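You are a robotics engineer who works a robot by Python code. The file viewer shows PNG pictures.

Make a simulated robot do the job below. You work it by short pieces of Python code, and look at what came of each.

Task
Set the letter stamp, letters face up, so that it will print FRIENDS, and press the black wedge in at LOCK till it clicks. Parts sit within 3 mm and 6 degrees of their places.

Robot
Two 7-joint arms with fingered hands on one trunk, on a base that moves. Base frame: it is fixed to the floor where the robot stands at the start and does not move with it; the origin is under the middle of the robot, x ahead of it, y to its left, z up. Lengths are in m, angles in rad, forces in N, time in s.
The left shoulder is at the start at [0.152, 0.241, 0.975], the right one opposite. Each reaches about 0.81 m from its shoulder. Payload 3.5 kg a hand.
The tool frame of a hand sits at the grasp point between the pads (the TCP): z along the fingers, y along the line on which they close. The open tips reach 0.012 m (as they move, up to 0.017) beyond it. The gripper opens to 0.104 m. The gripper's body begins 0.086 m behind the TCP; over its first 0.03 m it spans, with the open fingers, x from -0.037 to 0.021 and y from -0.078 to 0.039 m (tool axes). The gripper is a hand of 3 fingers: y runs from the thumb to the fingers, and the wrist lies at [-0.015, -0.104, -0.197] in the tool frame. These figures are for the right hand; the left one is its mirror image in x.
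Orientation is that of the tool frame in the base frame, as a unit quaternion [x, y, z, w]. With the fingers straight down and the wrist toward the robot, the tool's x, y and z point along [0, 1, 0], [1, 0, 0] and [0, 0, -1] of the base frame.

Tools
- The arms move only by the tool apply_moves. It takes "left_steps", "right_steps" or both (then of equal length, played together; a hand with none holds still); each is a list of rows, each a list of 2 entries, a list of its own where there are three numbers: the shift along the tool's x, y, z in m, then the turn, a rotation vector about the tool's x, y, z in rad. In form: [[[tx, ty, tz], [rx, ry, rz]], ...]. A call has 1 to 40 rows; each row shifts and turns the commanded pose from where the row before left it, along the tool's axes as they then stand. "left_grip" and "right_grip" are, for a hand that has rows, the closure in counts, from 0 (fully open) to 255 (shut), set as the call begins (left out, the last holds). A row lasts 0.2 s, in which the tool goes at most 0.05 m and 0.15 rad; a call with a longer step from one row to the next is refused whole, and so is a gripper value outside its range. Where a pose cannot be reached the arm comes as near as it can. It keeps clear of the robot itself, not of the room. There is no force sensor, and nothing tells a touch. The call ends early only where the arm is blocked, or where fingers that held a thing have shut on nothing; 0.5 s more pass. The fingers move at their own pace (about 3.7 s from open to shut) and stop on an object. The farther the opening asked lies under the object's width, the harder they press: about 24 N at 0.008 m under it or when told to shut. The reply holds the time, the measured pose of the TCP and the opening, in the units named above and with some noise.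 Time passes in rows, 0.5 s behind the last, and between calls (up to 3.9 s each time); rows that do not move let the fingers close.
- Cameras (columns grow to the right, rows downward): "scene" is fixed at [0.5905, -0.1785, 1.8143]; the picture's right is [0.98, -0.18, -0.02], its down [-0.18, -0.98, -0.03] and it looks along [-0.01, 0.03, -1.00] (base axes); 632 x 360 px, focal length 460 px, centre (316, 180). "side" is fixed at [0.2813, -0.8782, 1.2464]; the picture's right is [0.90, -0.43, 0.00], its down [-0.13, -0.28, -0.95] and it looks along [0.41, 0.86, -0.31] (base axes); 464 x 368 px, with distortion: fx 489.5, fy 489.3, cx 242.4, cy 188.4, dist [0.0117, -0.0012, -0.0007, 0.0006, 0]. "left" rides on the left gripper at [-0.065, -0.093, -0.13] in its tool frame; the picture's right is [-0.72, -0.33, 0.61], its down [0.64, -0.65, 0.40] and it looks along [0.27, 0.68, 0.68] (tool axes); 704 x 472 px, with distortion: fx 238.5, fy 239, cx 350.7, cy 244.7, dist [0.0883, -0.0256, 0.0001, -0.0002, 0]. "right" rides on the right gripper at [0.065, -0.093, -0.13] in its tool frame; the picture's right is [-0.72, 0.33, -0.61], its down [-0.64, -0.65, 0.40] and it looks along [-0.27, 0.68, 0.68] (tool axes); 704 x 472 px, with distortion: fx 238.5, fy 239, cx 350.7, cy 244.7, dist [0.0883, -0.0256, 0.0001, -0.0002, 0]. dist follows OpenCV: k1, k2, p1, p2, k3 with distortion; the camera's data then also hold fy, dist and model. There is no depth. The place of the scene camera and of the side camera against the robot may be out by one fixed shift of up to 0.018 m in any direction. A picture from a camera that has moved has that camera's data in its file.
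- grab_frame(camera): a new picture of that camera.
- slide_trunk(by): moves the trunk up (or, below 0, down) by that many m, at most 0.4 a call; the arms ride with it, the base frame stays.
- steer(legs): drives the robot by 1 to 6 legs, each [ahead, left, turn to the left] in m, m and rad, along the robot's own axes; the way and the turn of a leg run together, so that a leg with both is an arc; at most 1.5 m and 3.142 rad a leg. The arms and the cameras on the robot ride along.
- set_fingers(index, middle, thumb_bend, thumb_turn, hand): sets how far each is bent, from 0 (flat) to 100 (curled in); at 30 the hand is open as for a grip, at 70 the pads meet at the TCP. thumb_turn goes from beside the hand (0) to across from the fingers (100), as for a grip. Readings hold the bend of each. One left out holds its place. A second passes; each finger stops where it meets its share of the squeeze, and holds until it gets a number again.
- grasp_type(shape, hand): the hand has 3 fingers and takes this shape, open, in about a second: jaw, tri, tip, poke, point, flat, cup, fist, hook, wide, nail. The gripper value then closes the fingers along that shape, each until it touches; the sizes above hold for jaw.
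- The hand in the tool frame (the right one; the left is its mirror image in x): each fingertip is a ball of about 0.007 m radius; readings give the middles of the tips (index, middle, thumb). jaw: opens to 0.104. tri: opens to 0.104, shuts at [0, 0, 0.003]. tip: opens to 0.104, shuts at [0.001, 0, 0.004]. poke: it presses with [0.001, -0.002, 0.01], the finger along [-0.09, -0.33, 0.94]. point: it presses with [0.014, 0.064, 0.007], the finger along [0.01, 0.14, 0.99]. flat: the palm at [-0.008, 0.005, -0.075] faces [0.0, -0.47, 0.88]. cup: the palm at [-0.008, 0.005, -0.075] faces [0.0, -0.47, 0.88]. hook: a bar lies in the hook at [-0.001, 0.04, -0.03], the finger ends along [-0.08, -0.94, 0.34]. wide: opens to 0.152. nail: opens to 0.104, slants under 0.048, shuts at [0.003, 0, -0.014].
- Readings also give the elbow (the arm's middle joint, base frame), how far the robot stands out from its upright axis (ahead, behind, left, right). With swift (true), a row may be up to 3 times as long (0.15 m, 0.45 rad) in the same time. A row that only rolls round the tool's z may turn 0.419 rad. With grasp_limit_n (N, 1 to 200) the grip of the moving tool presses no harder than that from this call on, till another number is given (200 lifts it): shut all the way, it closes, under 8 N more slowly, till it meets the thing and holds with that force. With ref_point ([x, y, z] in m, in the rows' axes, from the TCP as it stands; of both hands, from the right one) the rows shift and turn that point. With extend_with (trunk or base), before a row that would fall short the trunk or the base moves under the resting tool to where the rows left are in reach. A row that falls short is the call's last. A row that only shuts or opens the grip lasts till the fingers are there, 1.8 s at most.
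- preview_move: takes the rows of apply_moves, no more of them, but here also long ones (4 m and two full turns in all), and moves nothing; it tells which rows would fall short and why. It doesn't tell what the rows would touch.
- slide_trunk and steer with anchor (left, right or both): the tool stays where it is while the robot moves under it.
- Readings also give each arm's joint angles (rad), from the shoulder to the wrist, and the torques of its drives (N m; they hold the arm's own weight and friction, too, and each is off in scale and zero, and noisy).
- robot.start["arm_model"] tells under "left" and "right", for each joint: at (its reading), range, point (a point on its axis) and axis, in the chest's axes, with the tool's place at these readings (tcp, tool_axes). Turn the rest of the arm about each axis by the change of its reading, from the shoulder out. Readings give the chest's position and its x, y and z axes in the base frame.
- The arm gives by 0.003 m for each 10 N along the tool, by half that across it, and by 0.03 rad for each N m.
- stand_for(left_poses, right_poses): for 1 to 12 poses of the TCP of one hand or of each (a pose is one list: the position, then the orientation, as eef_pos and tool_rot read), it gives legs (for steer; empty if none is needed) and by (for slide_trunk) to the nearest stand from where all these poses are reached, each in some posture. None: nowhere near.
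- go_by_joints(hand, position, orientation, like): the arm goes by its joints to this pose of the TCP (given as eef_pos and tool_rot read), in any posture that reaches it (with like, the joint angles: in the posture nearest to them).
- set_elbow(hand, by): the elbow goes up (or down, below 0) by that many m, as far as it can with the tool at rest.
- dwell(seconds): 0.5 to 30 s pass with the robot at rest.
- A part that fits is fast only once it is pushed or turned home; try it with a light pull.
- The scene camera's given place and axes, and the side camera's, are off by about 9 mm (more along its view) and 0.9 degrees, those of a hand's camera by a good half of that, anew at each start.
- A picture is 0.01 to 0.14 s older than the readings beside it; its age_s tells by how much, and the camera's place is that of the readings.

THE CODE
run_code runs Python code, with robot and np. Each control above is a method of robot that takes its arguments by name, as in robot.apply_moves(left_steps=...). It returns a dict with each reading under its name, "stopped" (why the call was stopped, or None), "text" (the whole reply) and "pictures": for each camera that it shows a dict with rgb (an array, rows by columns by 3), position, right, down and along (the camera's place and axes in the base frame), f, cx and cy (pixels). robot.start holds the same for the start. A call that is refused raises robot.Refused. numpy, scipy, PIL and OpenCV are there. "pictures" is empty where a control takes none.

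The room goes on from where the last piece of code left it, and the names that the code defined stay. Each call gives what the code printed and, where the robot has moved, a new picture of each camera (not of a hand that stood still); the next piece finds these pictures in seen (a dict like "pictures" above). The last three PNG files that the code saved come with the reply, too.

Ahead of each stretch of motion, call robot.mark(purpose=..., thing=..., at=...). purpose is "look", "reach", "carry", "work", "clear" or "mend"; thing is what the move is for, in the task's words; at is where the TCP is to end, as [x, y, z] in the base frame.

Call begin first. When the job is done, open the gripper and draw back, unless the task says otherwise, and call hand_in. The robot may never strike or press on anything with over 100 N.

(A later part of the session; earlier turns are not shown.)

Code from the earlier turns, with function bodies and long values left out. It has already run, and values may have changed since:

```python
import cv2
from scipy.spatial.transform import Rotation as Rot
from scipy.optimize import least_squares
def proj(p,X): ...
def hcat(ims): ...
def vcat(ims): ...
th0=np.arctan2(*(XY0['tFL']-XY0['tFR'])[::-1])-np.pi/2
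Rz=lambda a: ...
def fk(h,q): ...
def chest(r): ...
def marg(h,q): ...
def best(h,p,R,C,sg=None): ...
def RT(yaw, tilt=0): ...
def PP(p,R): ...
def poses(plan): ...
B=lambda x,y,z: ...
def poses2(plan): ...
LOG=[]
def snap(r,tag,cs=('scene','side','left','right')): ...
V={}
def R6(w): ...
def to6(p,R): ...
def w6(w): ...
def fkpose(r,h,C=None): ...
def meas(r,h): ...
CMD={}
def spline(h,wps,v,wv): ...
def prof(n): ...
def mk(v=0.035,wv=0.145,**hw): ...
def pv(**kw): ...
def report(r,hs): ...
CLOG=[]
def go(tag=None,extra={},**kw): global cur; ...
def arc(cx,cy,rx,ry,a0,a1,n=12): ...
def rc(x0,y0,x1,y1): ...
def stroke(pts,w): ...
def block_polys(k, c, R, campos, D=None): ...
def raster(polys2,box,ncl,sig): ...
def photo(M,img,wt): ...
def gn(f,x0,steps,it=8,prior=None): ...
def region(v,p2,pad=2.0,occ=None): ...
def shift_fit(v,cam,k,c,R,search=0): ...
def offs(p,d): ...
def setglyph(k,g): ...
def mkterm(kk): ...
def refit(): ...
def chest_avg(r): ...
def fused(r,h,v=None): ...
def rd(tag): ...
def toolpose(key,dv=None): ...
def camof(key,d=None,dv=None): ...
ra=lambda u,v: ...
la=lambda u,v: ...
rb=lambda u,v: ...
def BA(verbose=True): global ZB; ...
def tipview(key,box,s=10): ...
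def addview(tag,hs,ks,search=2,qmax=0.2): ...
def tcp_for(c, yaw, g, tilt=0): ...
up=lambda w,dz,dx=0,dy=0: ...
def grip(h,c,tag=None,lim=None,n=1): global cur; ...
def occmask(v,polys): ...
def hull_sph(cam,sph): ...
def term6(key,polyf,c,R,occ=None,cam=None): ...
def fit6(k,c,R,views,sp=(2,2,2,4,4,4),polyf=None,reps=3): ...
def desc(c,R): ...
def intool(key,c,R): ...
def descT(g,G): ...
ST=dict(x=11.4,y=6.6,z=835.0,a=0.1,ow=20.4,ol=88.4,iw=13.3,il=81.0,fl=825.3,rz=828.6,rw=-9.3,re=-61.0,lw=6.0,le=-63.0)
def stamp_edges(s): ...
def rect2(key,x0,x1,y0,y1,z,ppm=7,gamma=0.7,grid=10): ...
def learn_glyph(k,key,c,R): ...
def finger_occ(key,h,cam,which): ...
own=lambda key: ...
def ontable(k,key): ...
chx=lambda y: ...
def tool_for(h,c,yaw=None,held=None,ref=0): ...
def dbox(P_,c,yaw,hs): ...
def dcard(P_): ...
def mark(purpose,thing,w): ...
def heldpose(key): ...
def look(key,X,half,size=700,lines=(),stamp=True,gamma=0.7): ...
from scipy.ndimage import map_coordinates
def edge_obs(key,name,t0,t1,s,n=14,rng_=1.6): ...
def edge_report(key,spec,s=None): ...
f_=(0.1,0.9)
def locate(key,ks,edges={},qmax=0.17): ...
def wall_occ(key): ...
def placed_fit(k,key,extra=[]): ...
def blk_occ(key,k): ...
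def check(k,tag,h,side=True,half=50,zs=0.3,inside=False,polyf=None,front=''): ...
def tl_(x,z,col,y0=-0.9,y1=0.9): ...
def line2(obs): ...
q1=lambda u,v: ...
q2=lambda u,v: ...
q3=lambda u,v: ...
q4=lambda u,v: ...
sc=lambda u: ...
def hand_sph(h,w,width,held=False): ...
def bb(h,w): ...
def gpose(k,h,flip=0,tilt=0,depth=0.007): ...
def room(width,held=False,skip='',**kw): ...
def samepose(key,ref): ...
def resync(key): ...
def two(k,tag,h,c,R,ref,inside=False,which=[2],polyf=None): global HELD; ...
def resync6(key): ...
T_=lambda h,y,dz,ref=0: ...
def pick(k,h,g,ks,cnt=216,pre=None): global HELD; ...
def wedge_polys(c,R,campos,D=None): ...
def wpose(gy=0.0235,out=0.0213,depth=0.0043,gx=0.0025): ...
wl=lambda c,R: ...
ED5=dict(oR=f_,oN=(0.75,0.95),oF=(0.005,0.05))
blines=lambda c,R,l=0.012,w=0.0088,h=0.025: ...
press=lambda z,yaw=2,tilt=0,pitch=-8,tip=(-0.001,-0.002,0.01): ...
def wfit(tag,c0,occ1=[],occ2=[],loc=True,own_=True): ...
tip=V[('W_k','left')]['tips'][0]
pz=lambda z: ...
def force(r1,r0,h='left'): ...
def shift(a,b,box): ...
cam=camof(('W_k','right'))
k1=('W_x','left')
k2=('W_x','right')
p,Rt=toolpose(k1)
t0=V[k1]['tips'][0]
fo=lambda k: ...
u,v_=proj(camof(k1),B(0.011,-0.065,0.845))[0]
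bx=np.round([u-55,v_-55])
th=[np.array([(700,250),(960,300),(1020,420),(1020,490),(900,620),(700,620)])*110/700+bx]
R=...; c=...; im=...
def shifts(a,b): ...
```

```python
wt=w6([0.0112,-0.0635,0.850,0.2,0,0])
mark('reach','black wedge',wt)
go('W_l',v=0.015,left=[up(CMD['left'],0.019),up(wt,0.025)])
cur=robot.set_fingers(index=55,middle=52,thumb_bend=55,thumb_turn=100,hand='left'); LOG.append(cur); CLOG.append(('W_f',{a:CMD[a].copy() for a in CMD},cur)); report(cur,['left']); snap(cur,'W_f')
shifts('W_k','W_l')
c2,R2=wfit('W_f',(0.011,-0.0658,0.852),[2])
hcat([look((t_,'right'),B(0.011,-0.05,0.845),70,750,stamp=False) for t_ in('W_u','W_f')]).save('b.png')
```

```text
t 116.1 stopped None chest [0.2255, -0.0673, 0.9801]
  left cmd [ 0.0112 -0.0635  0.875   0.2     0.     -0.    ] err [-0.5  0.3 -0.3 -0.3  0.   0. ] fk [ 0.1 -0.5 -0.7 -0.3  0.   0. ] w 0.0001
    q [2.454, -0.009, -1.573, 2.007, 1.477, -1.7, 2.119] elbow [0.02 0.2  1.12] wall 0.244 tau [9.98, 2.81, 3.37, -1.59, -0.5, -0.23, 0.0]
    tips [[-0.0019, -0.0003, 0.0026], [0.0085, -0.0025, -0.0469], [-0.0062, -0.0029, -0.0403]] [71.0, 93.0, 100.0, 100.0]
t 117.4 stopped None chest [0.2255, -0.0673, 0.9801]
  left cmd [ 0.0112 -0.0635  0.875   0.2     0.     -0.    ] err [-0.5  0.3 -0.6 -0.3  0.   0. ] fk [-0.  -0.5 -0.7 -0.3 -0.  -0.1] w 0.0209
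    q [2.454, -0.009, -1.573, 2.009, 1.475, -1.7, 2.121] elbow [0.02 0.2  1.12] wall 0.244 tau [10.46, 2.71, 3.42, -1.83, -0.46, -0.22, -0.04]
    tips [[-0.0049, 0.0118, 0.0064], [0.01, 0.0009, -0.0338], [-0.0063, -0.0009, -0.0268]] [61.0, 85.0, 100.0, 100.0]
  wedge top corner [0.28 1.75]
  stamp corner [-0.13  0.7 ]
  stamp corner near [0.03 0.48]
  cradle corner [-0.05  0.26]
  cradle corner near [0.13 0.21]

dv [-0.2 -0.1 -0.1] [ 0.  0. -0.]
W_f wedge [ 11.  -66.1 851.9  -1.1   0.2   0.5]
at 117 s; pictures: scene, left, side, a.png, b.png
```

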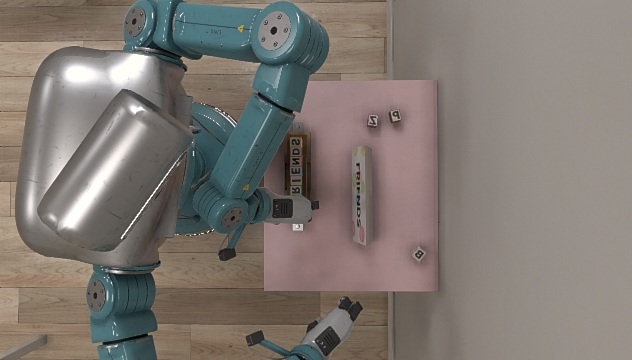

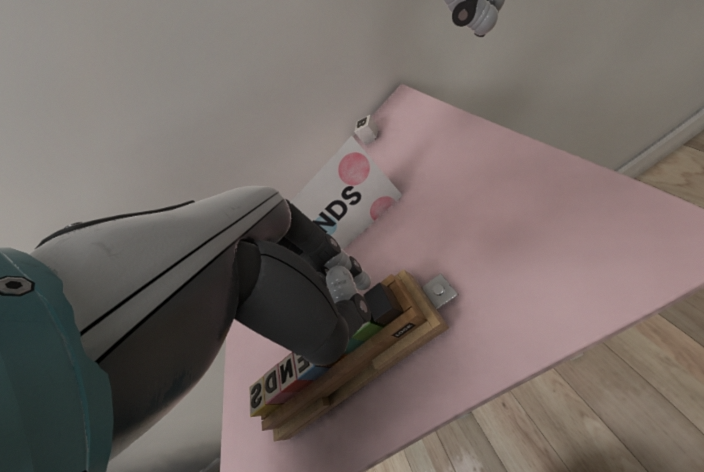

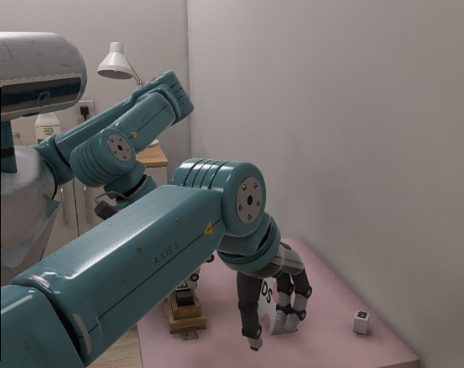

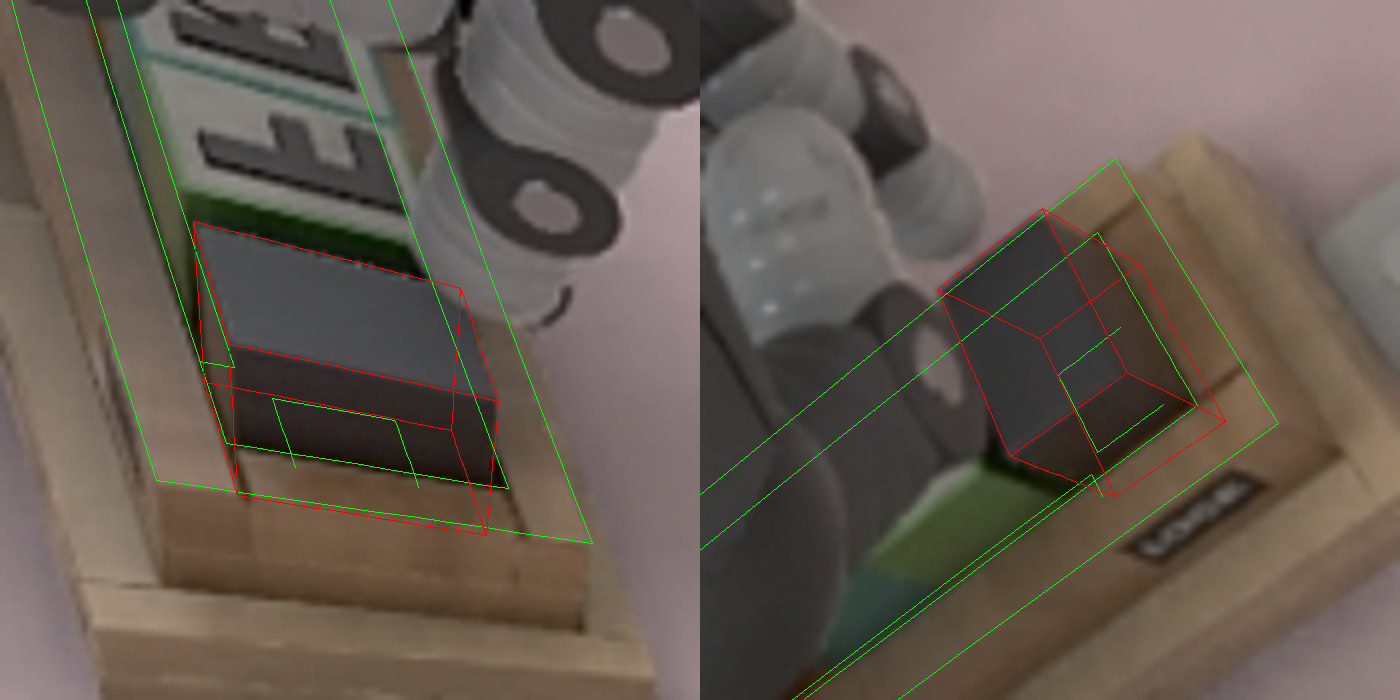

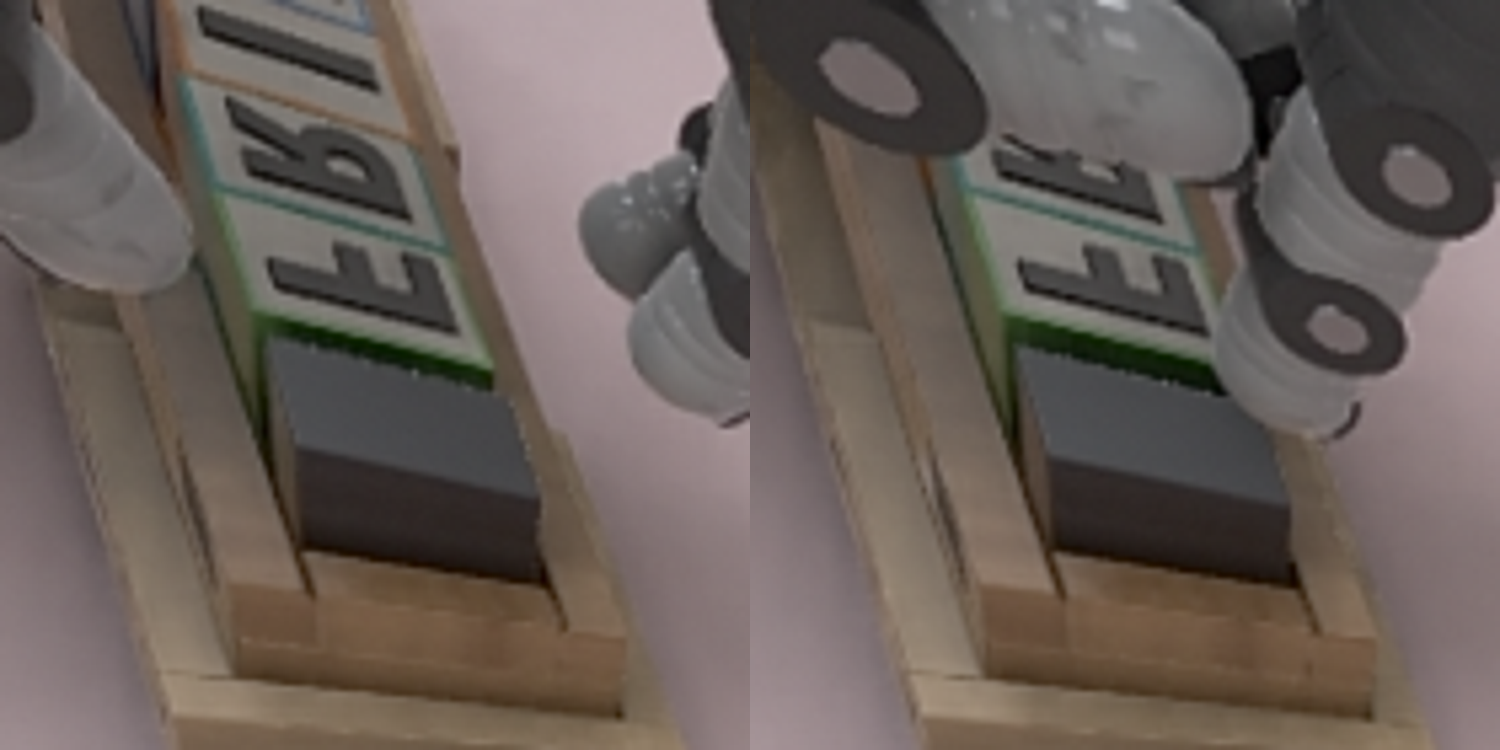

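```python
cur=robot.dwell(seconds=1.0); LOG.append(cur); CLOG.append(('W_f2',{a:CMD[a].copy() for a in CMD},cur)); report(cur,['left']); snap(cur,'W_f2')
```

```text
t 118.4 stopped None chest [0.2255, -0.0673, 0.9801]
  left cmd [ 0.0112 -0.0635  0.875   0.2     0.     -0.    ] err [-0.4  0.4 -0.6 -0.3  0.   0. ] fk [-0.  -0.5 -0.7 -0.3 -0.  -0.1] w 0.0187
    q [2.454, -0.009, -1.573, 2.009, 1.475, -1.7, 2.121] elbow [0.02 0.2  1.12] wall 0.244 tau [10.42, 2.82, 3.53, -1.91, -0.45, -0.24, -0.03]
    tips [[-0.006, 0.0208, 0.0068], [0.0099, 0.0106, -0.0214], [-0.0057, -0.0071, -0.0122]] [57.0, 76.0, 52.0, 100.0]
at 118 s; pictures: scene, side
```

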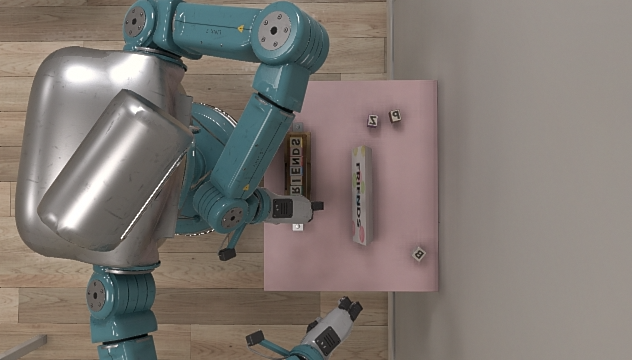

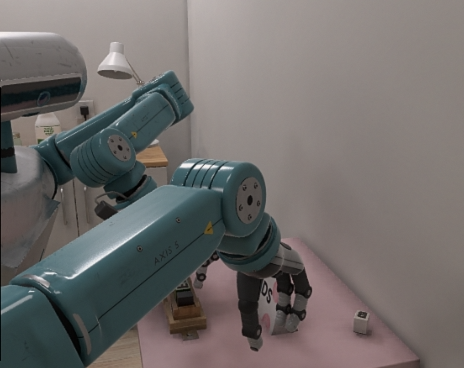

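```python
cur=robot.dwell(seconds=2.2); LOG.append(cur); CLOG.append(('W_f3',{a:CMD[a].copy() for a in CMD},cur)); report(cur,['left']); snap(cur,'W_f3')
look(('W_f3','right'),B(0.011,-0.05,0.855),80,750,stamp=False).save('b.png')
```

```text
t 120.6 stopped None chest [0.2255, -0.0673, 0.9801]
  left cmd [ 0.0112 -0.0635  0.875   0.2     0.     -0.    ] err [-0.4  0.3 -0.7 -0.3  0.   0. ] fk [-0.  -0.5 -0.7 -0.3 -0.  -0.1] w 0.0393
    q [2.454, -0.009, -1.573, 2.009, 1.475, -1.7, 2.121] elbow [0.02 0.2  1.12] wall 0.244 tau [10.59, 2.74, 3.49, -1.79, -0.45, -0.23, -0.05]
    tips [[-0.0064, 0.0255, 0.0041], [0.0113, 0.0199, -0.0055], [-0.0001, -0.0272, 0.0034]] [55.0, 66.0, 55.0, 100.0]
at 121 s; pictures: scene, left, side, b.png
```

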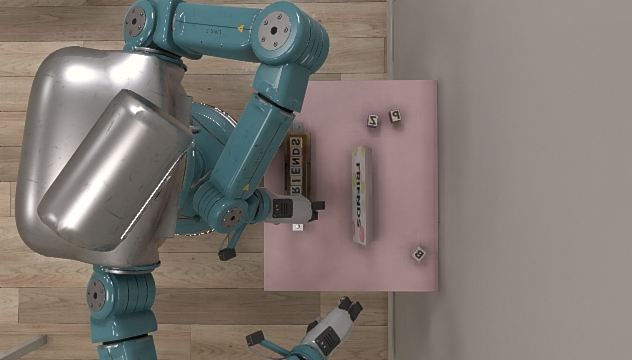

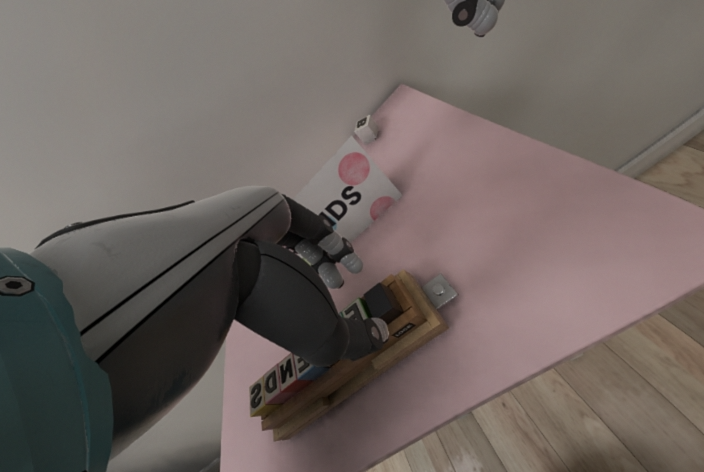

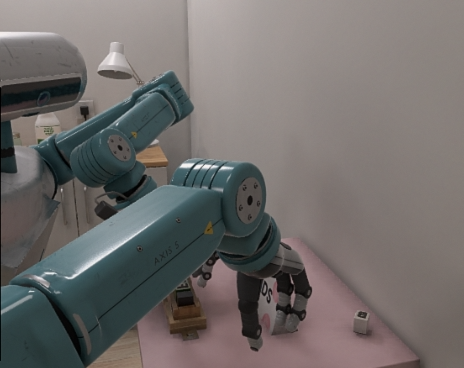

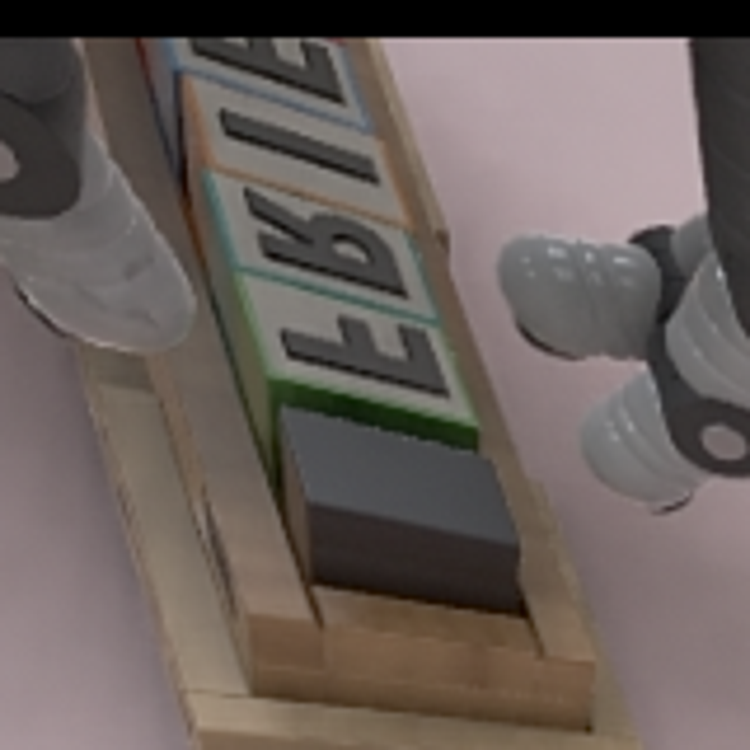

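```python
wt=w6([0.0118,-0.063,0.8505,0.2,0,0])
go('W_t0',dict(grasp_limit_n=8),v=0.008,left=[wt])
cur=robot.set_fingers(index=68,thumb_bend=68,hand='left'); LOG.append(cur); CLOG.append(('W_t1',{a:CMD[a].copy() for a in CMD},cur)); report(cur,['left']); snap(cur,'W_t1')
T=np.array(cur['left_fingertips']); print('pinch',T[0,1]-T[2,1])
hcat([look((t_,'right'),B(0.011,-0.06,0.845),70,750,stamp=False) for t_ in('W_t0','W_t1')]).save('a.png')
if T[0,1]-T[2,1]<0.038:
    mark('work','black wedge',up(wt,0.0035))
    go('W_t2',v=0.003,left=[up(wt,0.0035)])
    shifts('W_t1','W_t2'); print(force(rd('W_t2'),rd('W_t1')))
    hcat([look((t_,'right'),B(0.011,-0.06,0.845),70,750,stamp=False) for t_ in('W_t1','W_t2')]).save('b.png')
```

```text
t 122.2 stopped None chest [0.2255, -0.0673, 0.9801]
  left cmd [ 0.0118 -0.063   0.8505  0.2     0.      0.    ] err [-0.4  0.2  0.9 -0.3  0.   0. ] fk [-0.1  0.3 -0.4 -0.2  0.  -0. ] w 0.0393
    q [2.414, -0.019, -1.62, 2.037, 1.426, -1.681, 2.164] elbow [0.03 0.2  1.11] wall 0.239 tau [10.9, 2.56, 3.64, -1.73, -0.45, -0.28, -0.06]
    tips [[-0.0064, 0.0255, 0.0041], [0.0111, 0.0275, 0.0016], [0.0008, -0.0283, 0.0033]] [55.0, 57.0, 54.0, 100.0]
t 123.5 stopped None chest [0.2252, -0.0672, 0.9802]
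  left cmd [ 0.0118 -0.063   0.8505  0.2     0.      0.    ] err [-2.6  0.6  0.4 -0.3  0.   0. ] fk [-1.   0.5  0.5 -0.3  0.  -0.1] w 0.0207
    q [2.416, -0.019, -1.618, 2.039, 1.428, -1.682, 2.164] elbow [0.03 0.2  1.11] wall 0.239 tau [10.98, 2.89, 3.07, -2.1, -0.67, -0.39, 0.0]
    tips [[-0.0079, 0.0208, 0.006], [0.0105, 0.0301, 0.0036], [0.0017, -0.0141, 0.0031]] [58.0, 52.0, 66.0, 100.0]
pinch 0.0349
t 124.7 stopped None chest [0.2254, -0.0672, 0.9801]
  left cmd [ 0.0118 -0.063   0.854   0.2     0.      0.    ] err [-1.9 -0.3  0.1 -0.2  0.1  0.1] fk [-0.8 -0.6 -0.7 -0.3  0.   0.2] w 0.0207
    q [2.417, -0.019, -1.611, 2.03, 1.435, -1.684, 2.155] elbow [0.02 0.2  1.11] wall 0.239 tau [11.62, 2.81, 3.6, -2.68, -1.04, -0.43, 0.03]
    tips [[-0.0078, 0.0224, 0.0064], [0.0105, 0.0301, 0.0036], [0.0002, -0.0126, 0.0026]] [57.0, 52.0, 67.0, 100.0]
  wedge top corner [-5.48 -2.12]
  stamp corner [-0.06 -0.25]
  stamp corner near [-0.06 -0.32]
  cradle corner [-0.08 -0.04]
  cradle corner near [-0.03  0.1 ]
[ 0.6736 -0.7483  1.8518]
at 125 s; pictures: scene, left, side, a.png, b.png
```

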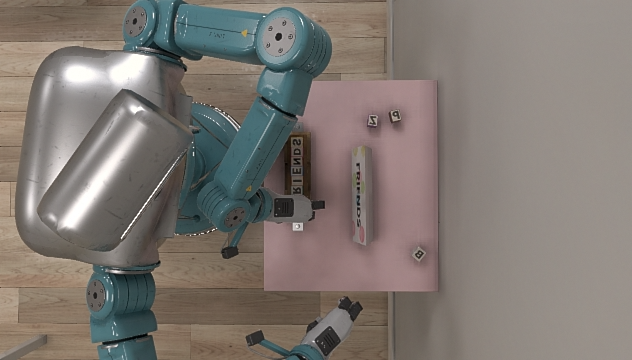

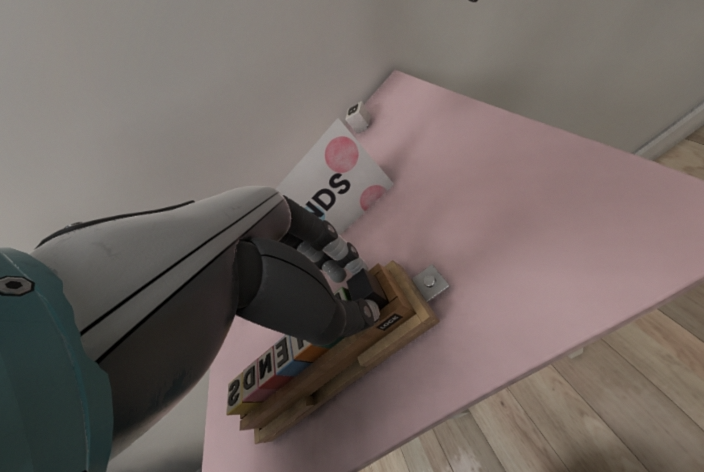

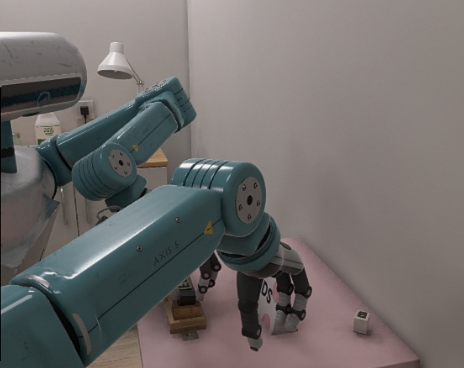

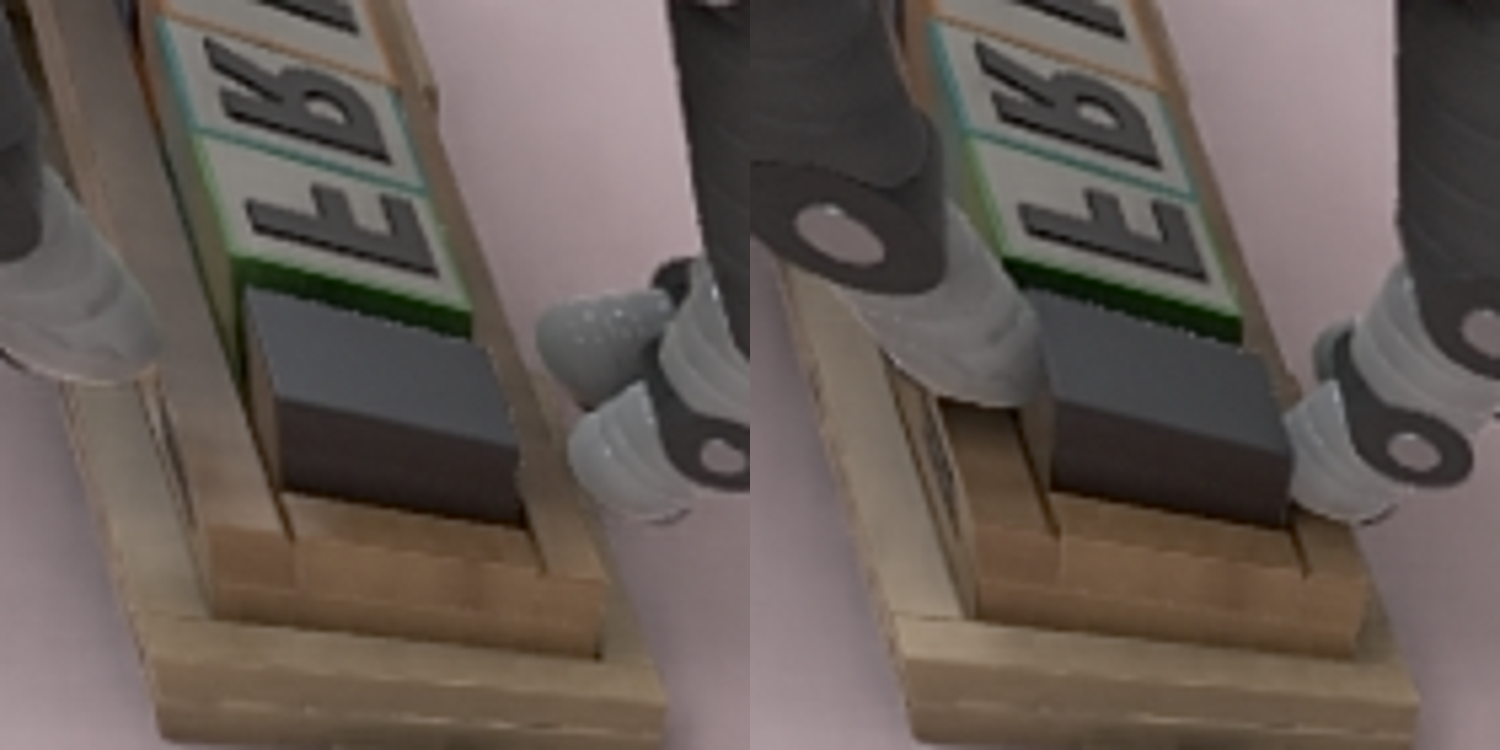

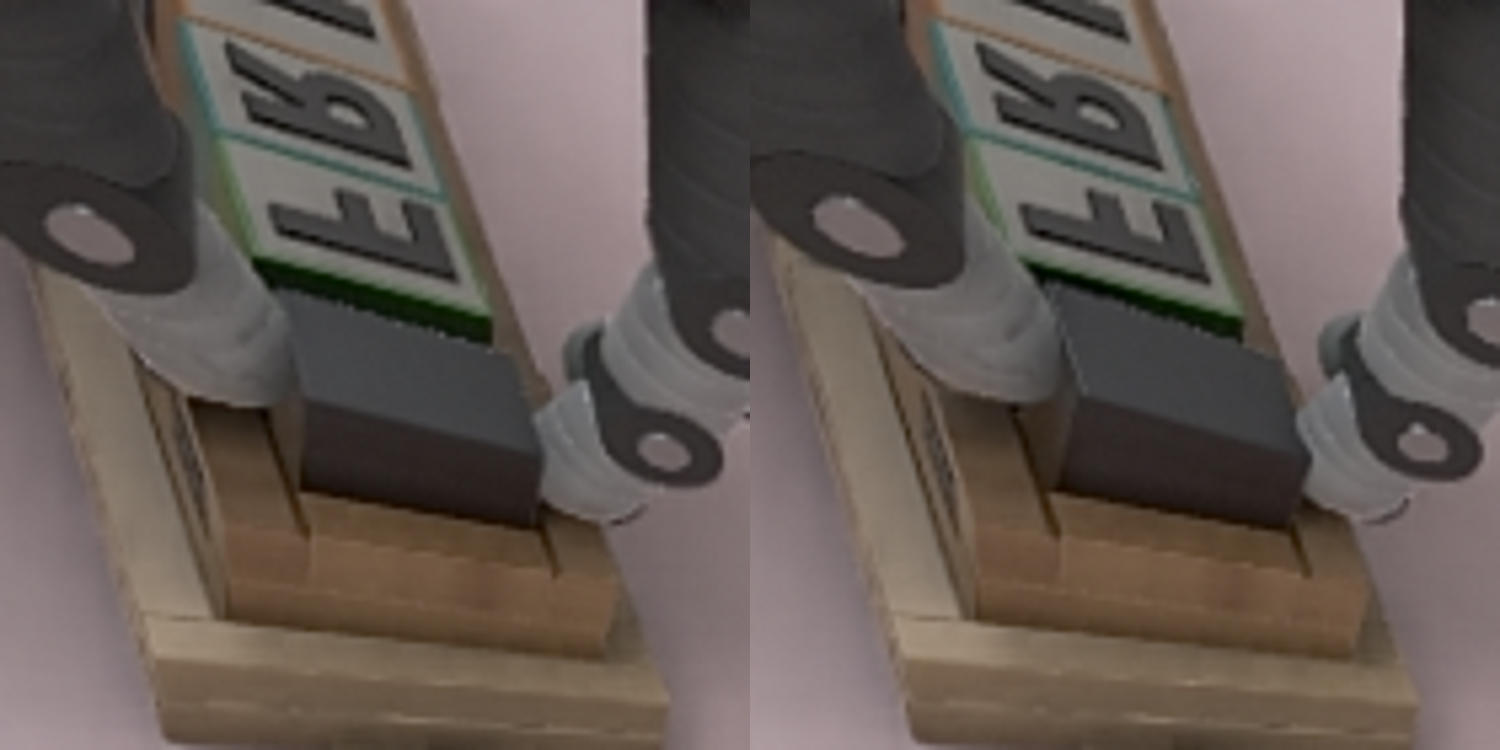

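```python
print(cur['left_shape'])
shifts('W_t0','W_t1')
ST0=dict(ST)
for tag in('W_t0','W_t1','W_t2'):
    k1=(tag,'left'); k2=(tag,'right'); samepose(k2,('W_h','right')); locate(k1,'',dict(oR=f_))
    R0=Rz(th0)@Rot.from_euler('y',5 if tag=='W_t2' else 0,degrees=True).as_matrix(); x0={'W_t0':0.011,'W_t1':0.0132,'W_t2':0.015}[tag]
    c,R,sd,im=fit6('W',B(x0,-0.066,0.852),R0,[(k2,wall_occ(k2)+finger_occ(k2,'left',camof(k2),[0])),(k1,wall_occ(k1)+own(k1)[1])],(1.5,1,2,2,3,2),wedge_polys); print(tag,desc(c,R))
    edge_report(k2,dict(oF=(0.005,0.06),oN=(0.005,0.06),oR=f_))
    hcat([look(k2,B(0.011,-0.065,0.845),60,600,blines(c,R)),look(k1,B(0.011,-0.065,0.845),45,600,blines(c,R)),look((tag,'side'),B(0.011,-0.065,0.835),25,500,stamp=False)]).save(tag+'.png')
```

```text
fingers
  wedge top corner [-4.55 -0.87]
  stamp corner [2.23 6.59]
  stamp corner near [2.7  3.31]
  cradle corner [-0.02  0.18]
  cradle corner near [ 3.33 10.23]

dv [ 0.  -0.2 -0.1] [-0.  0.  0.]
W_t0 [ 11.  -66.4 852.4  -0.6   0.2   0.7]
('W_t0', 'right') {'oF': (-0.26, 0.17, 14), 'oN': (-0.68, 0.07, 8), 'oR': (-0.1, 0.43, 13)}

dv [ 0.  -0.1 -0. ] [-0. -0.  0.]
W_t1 [ 13.6 -66.2 852.2  -1.    3.2   1.4]
('W_t1', 'right') {'oF': (-0.67, 0.0, 1), 'oN': (-0.23, 0.58, 6), 'oR': (0.09, 0.18, 13)}

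dv [-0.   0.2  0.1] [ 0.  -0.   0.1]
W_t2 [ 16.  -66.4 853.4  -0.9   5.9   2.1]
('W_t2', 'right') {'oN': (0.29, 0.54, 6), 'oR': (-0.1, 0.23, 11)}
at 125 s; pictures: W_t0.png, W_t1.png, W_t2.png
```

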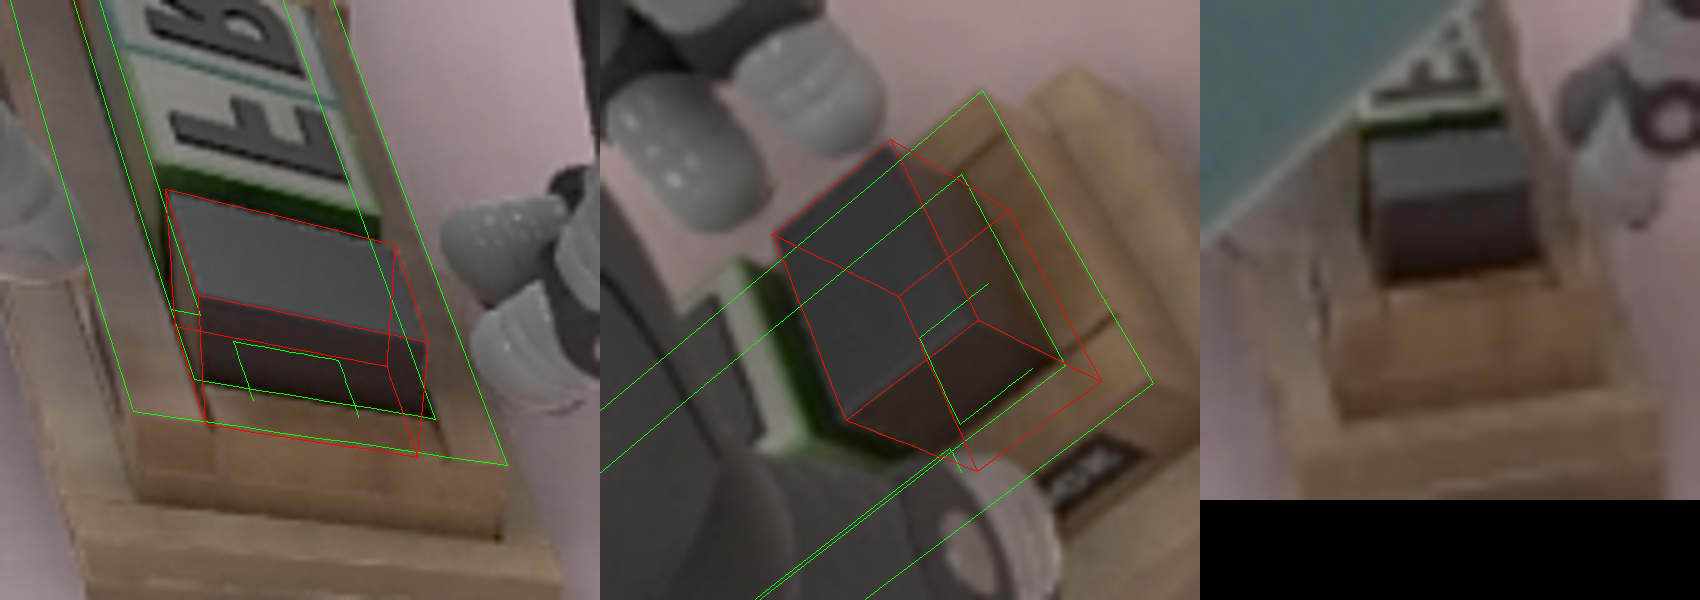

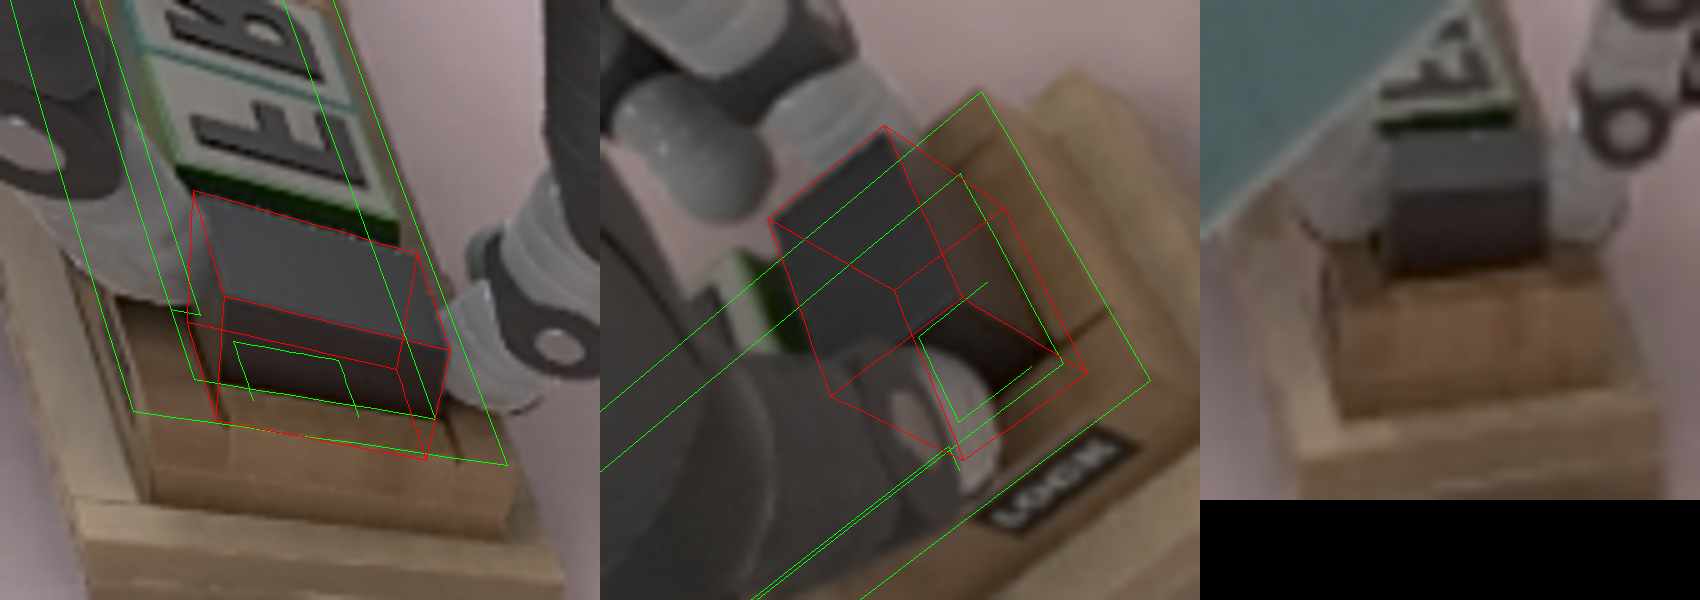

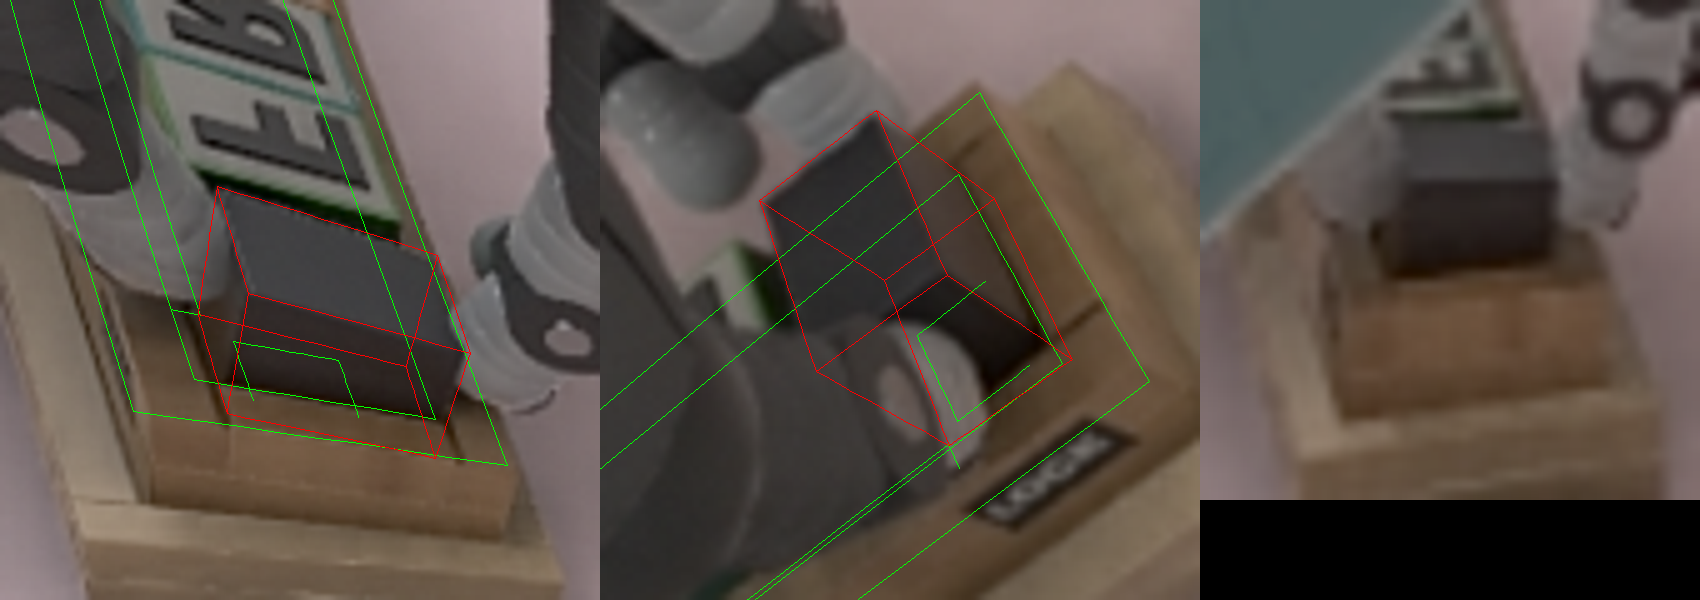

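```python
key=('W_t2','left'); HELD=intool(key,c,R); resync6(key)
path=[T_('left',-0.0658,0.001),T_('left',-0.0658,0.0125)]; print(CMD['left'],path)
mark('mend','black wedge',path[-1])
go('W_m1',v=0.005,wv=0.06,left=path)
def relocate_right(tag):
    k2=(tag,'right'); samepose(k2,('W_h','right')); edge_report(k2,dict(oF=(0.005,0.06),oN=(0.005,0.06),oR=f_))
relocate_right('W_m1'); shifts('W_t0','W_m1')
key=('W_m1','left'); locate(key,'',ED5)
c1,R1=check('W','W_m1','left',side=True,half=60,polyf=wedge_polys)
c2,R2=two('W','W_m1','left',c1,R1,('W_h','right'),which=[0],polyf=wedge_polys)
```

```text
resync [-1.1 -0.1 -0.2 -0.3  0.1  0.2]
[ 0.0107 -0.0631  0.8538 -0.083   0.0607  0.1559] [array([ 0.0058, -0.0626,  0.8549,  1.0111, -2.1143, -5.6783]), array([ 0.0058, -0.0626,  0.8664,  1.0111, -2.1143, -5.6783])]
t 126.4 stopped None chest [0.2255, -0.0673, 0.9801]
  left cmd [ 0.0058 -0.0626  0.8664  1.0111 -2.1143 -5.6783] err [ 1.1 -1.2  0.1 -0.2 -0.3 -0.2] fk [ 1.1 -0.8 -0.  -0.1 -0.3 -0.2] w 0.0205
    q [2.463, -0.042, -1.6, 2.093, 1.393, -1.73, 2.269] elbow [0.02 0.19 1.12] wall 0.247 tau [10.32, 3.16, 3.48, -2.04, -0.43, -0.37, -0.09]
    tips [[-0.0077, 0.0227, 0.0066], [0.0105, 0.0301, 0.0036], [0.0, -0.0122, 0.003]] [56.0, 52.0, 67.0, 100.0]
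('W_m1', 'right') {'oF': (0.18, 0.22, 6), 'oN': (0.05, 0.19, 14), 'oR': (-0.41, 0.19, 10)}
  wedge top corner [-0.16 -3.5 ]
  stamp corner [-1.45  4.91]
  stamp corner near [1.49 0.71]
  cradle corner [0.25 0.01]
  cradle corner near [1.35 9.31]

dv [-0.8  0.7 -0.3] [-0.1  0.1  0.3]
as held [ 11.3 -65.9 866.4   0.1  -0.2  -0.3] seen [ 12.3 -66.2 867.4  -1.4   0.6  -3.4] foot [ 12.  -67.7 842.5] chx 11.2 in hand [-3.7  6.5 -0.6 -2.3  6.6 -1.2]
two views [ 13.2 -66.  866.6  -1.2   1.1  -3. ] foot [ 12.7 -67.2 841.7]
at 126 s; pictures: scene, left, side, a.png, b.png
```

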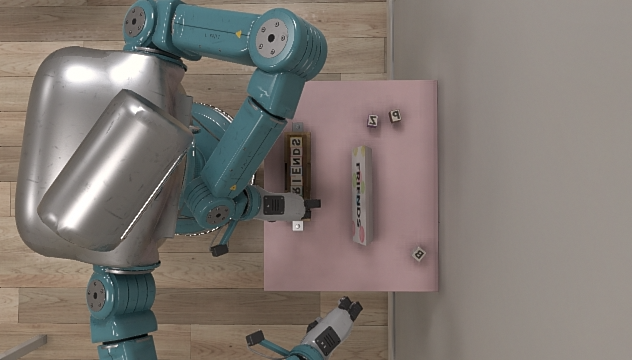

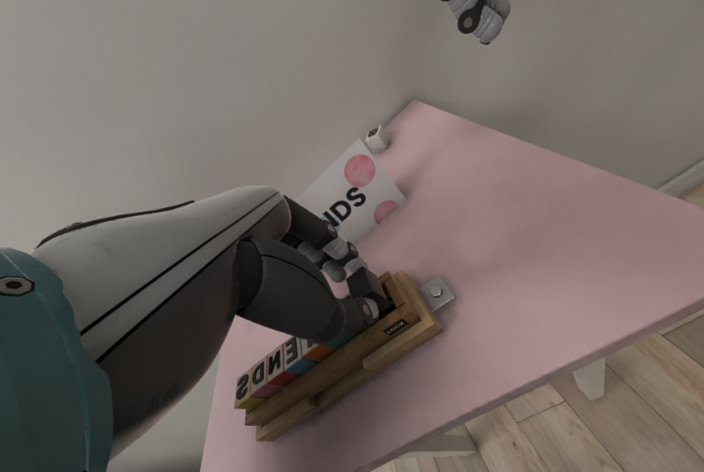

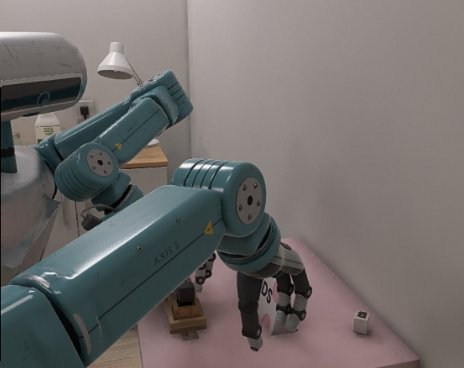

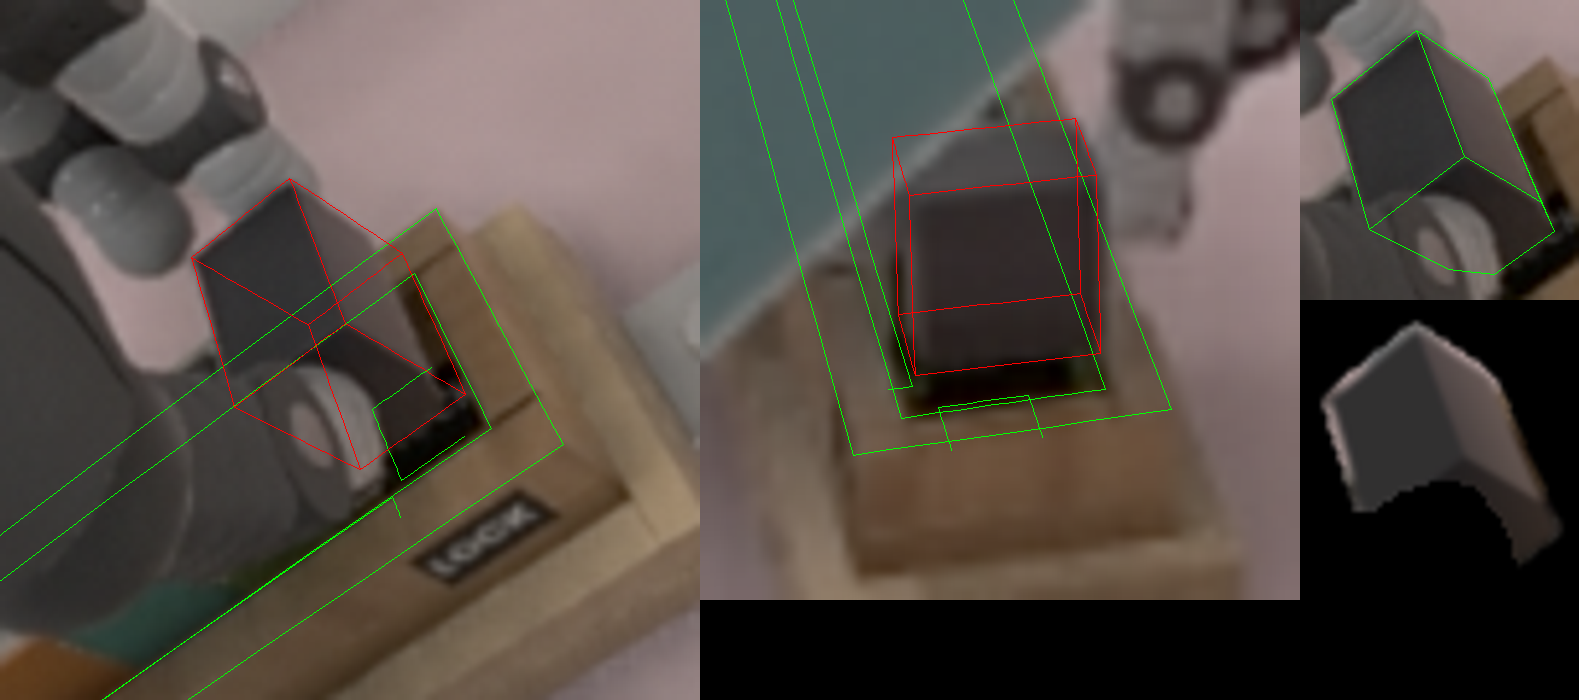

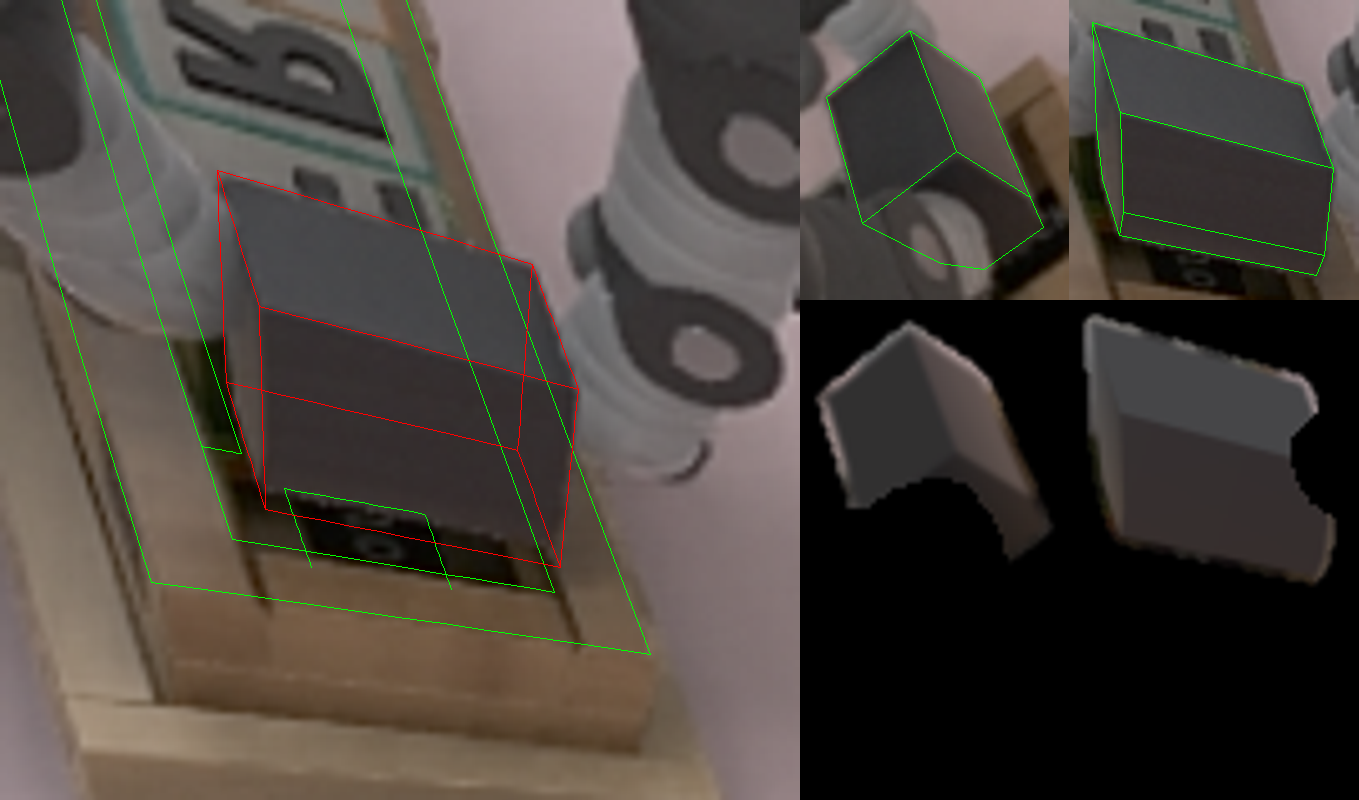

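```python
def shift(a,b,box,rg=6):
    A=cv2.GaussianBlur(V[a]['f32'].astype(np.float32),(0,0),0.6); Bm=cv2.GaussianBlur(V[b]['f32'].astype(np.float32),(0,0),0.6); s=10
    up_=lambda I,bx:cv2.resize(I[bx[1]:bx[3],bx[0]:bx[2]],None,fx=s,fy=s,interpolation=cv2.INTER_CUBIC)
    m=cv2.matchTemplate(up_(Bm,np.array(box)+[-rg,-rg,rg,rg]),up_(A,box),cv2.TM_CCOEFF_NORMED); _,mx,_,l=cv2.minMaxLoc(m); return np.array(l)/s-rg,round(mx,2)
X=B(0.0,-0.0825,0.8367); print('px/mm x',proj(cam,X+Rz(th0)[:,0]*1e-3)-proj(cam,X),'y',proj(cam,X+Rz(th0)[:,1]*1e-3)-proj(cam,X))
shifts('W_h','W_m1')
vcat([hcat([rect2((t_,'right'),-20,45,-100,-45,836.7,11) for t_ in('W_h','W_m1')]),rect2(('W_m1','scene'),-20,45,-100,105,836.7,6),rect2(('W_u','scene'),-20,45,-100,105,836.7,6)]).save('a.png')
```

```text
px/mm x [[1.9754 0.2867]] y [[-0.3851 -1.1625]]
  wedge top corner (array([6., 6.]), 0.84)
  stamp corner (array([1.9, 6. ]), 0.75)
  stamp corner near (array([1. , 1.4]), 0.86)
  cradle corner (array([0.1, 0.6]), 0.96)
  cradle corner near (array([0. , 0.5]), 0.96)
at 126 s; pictures: a.png
```

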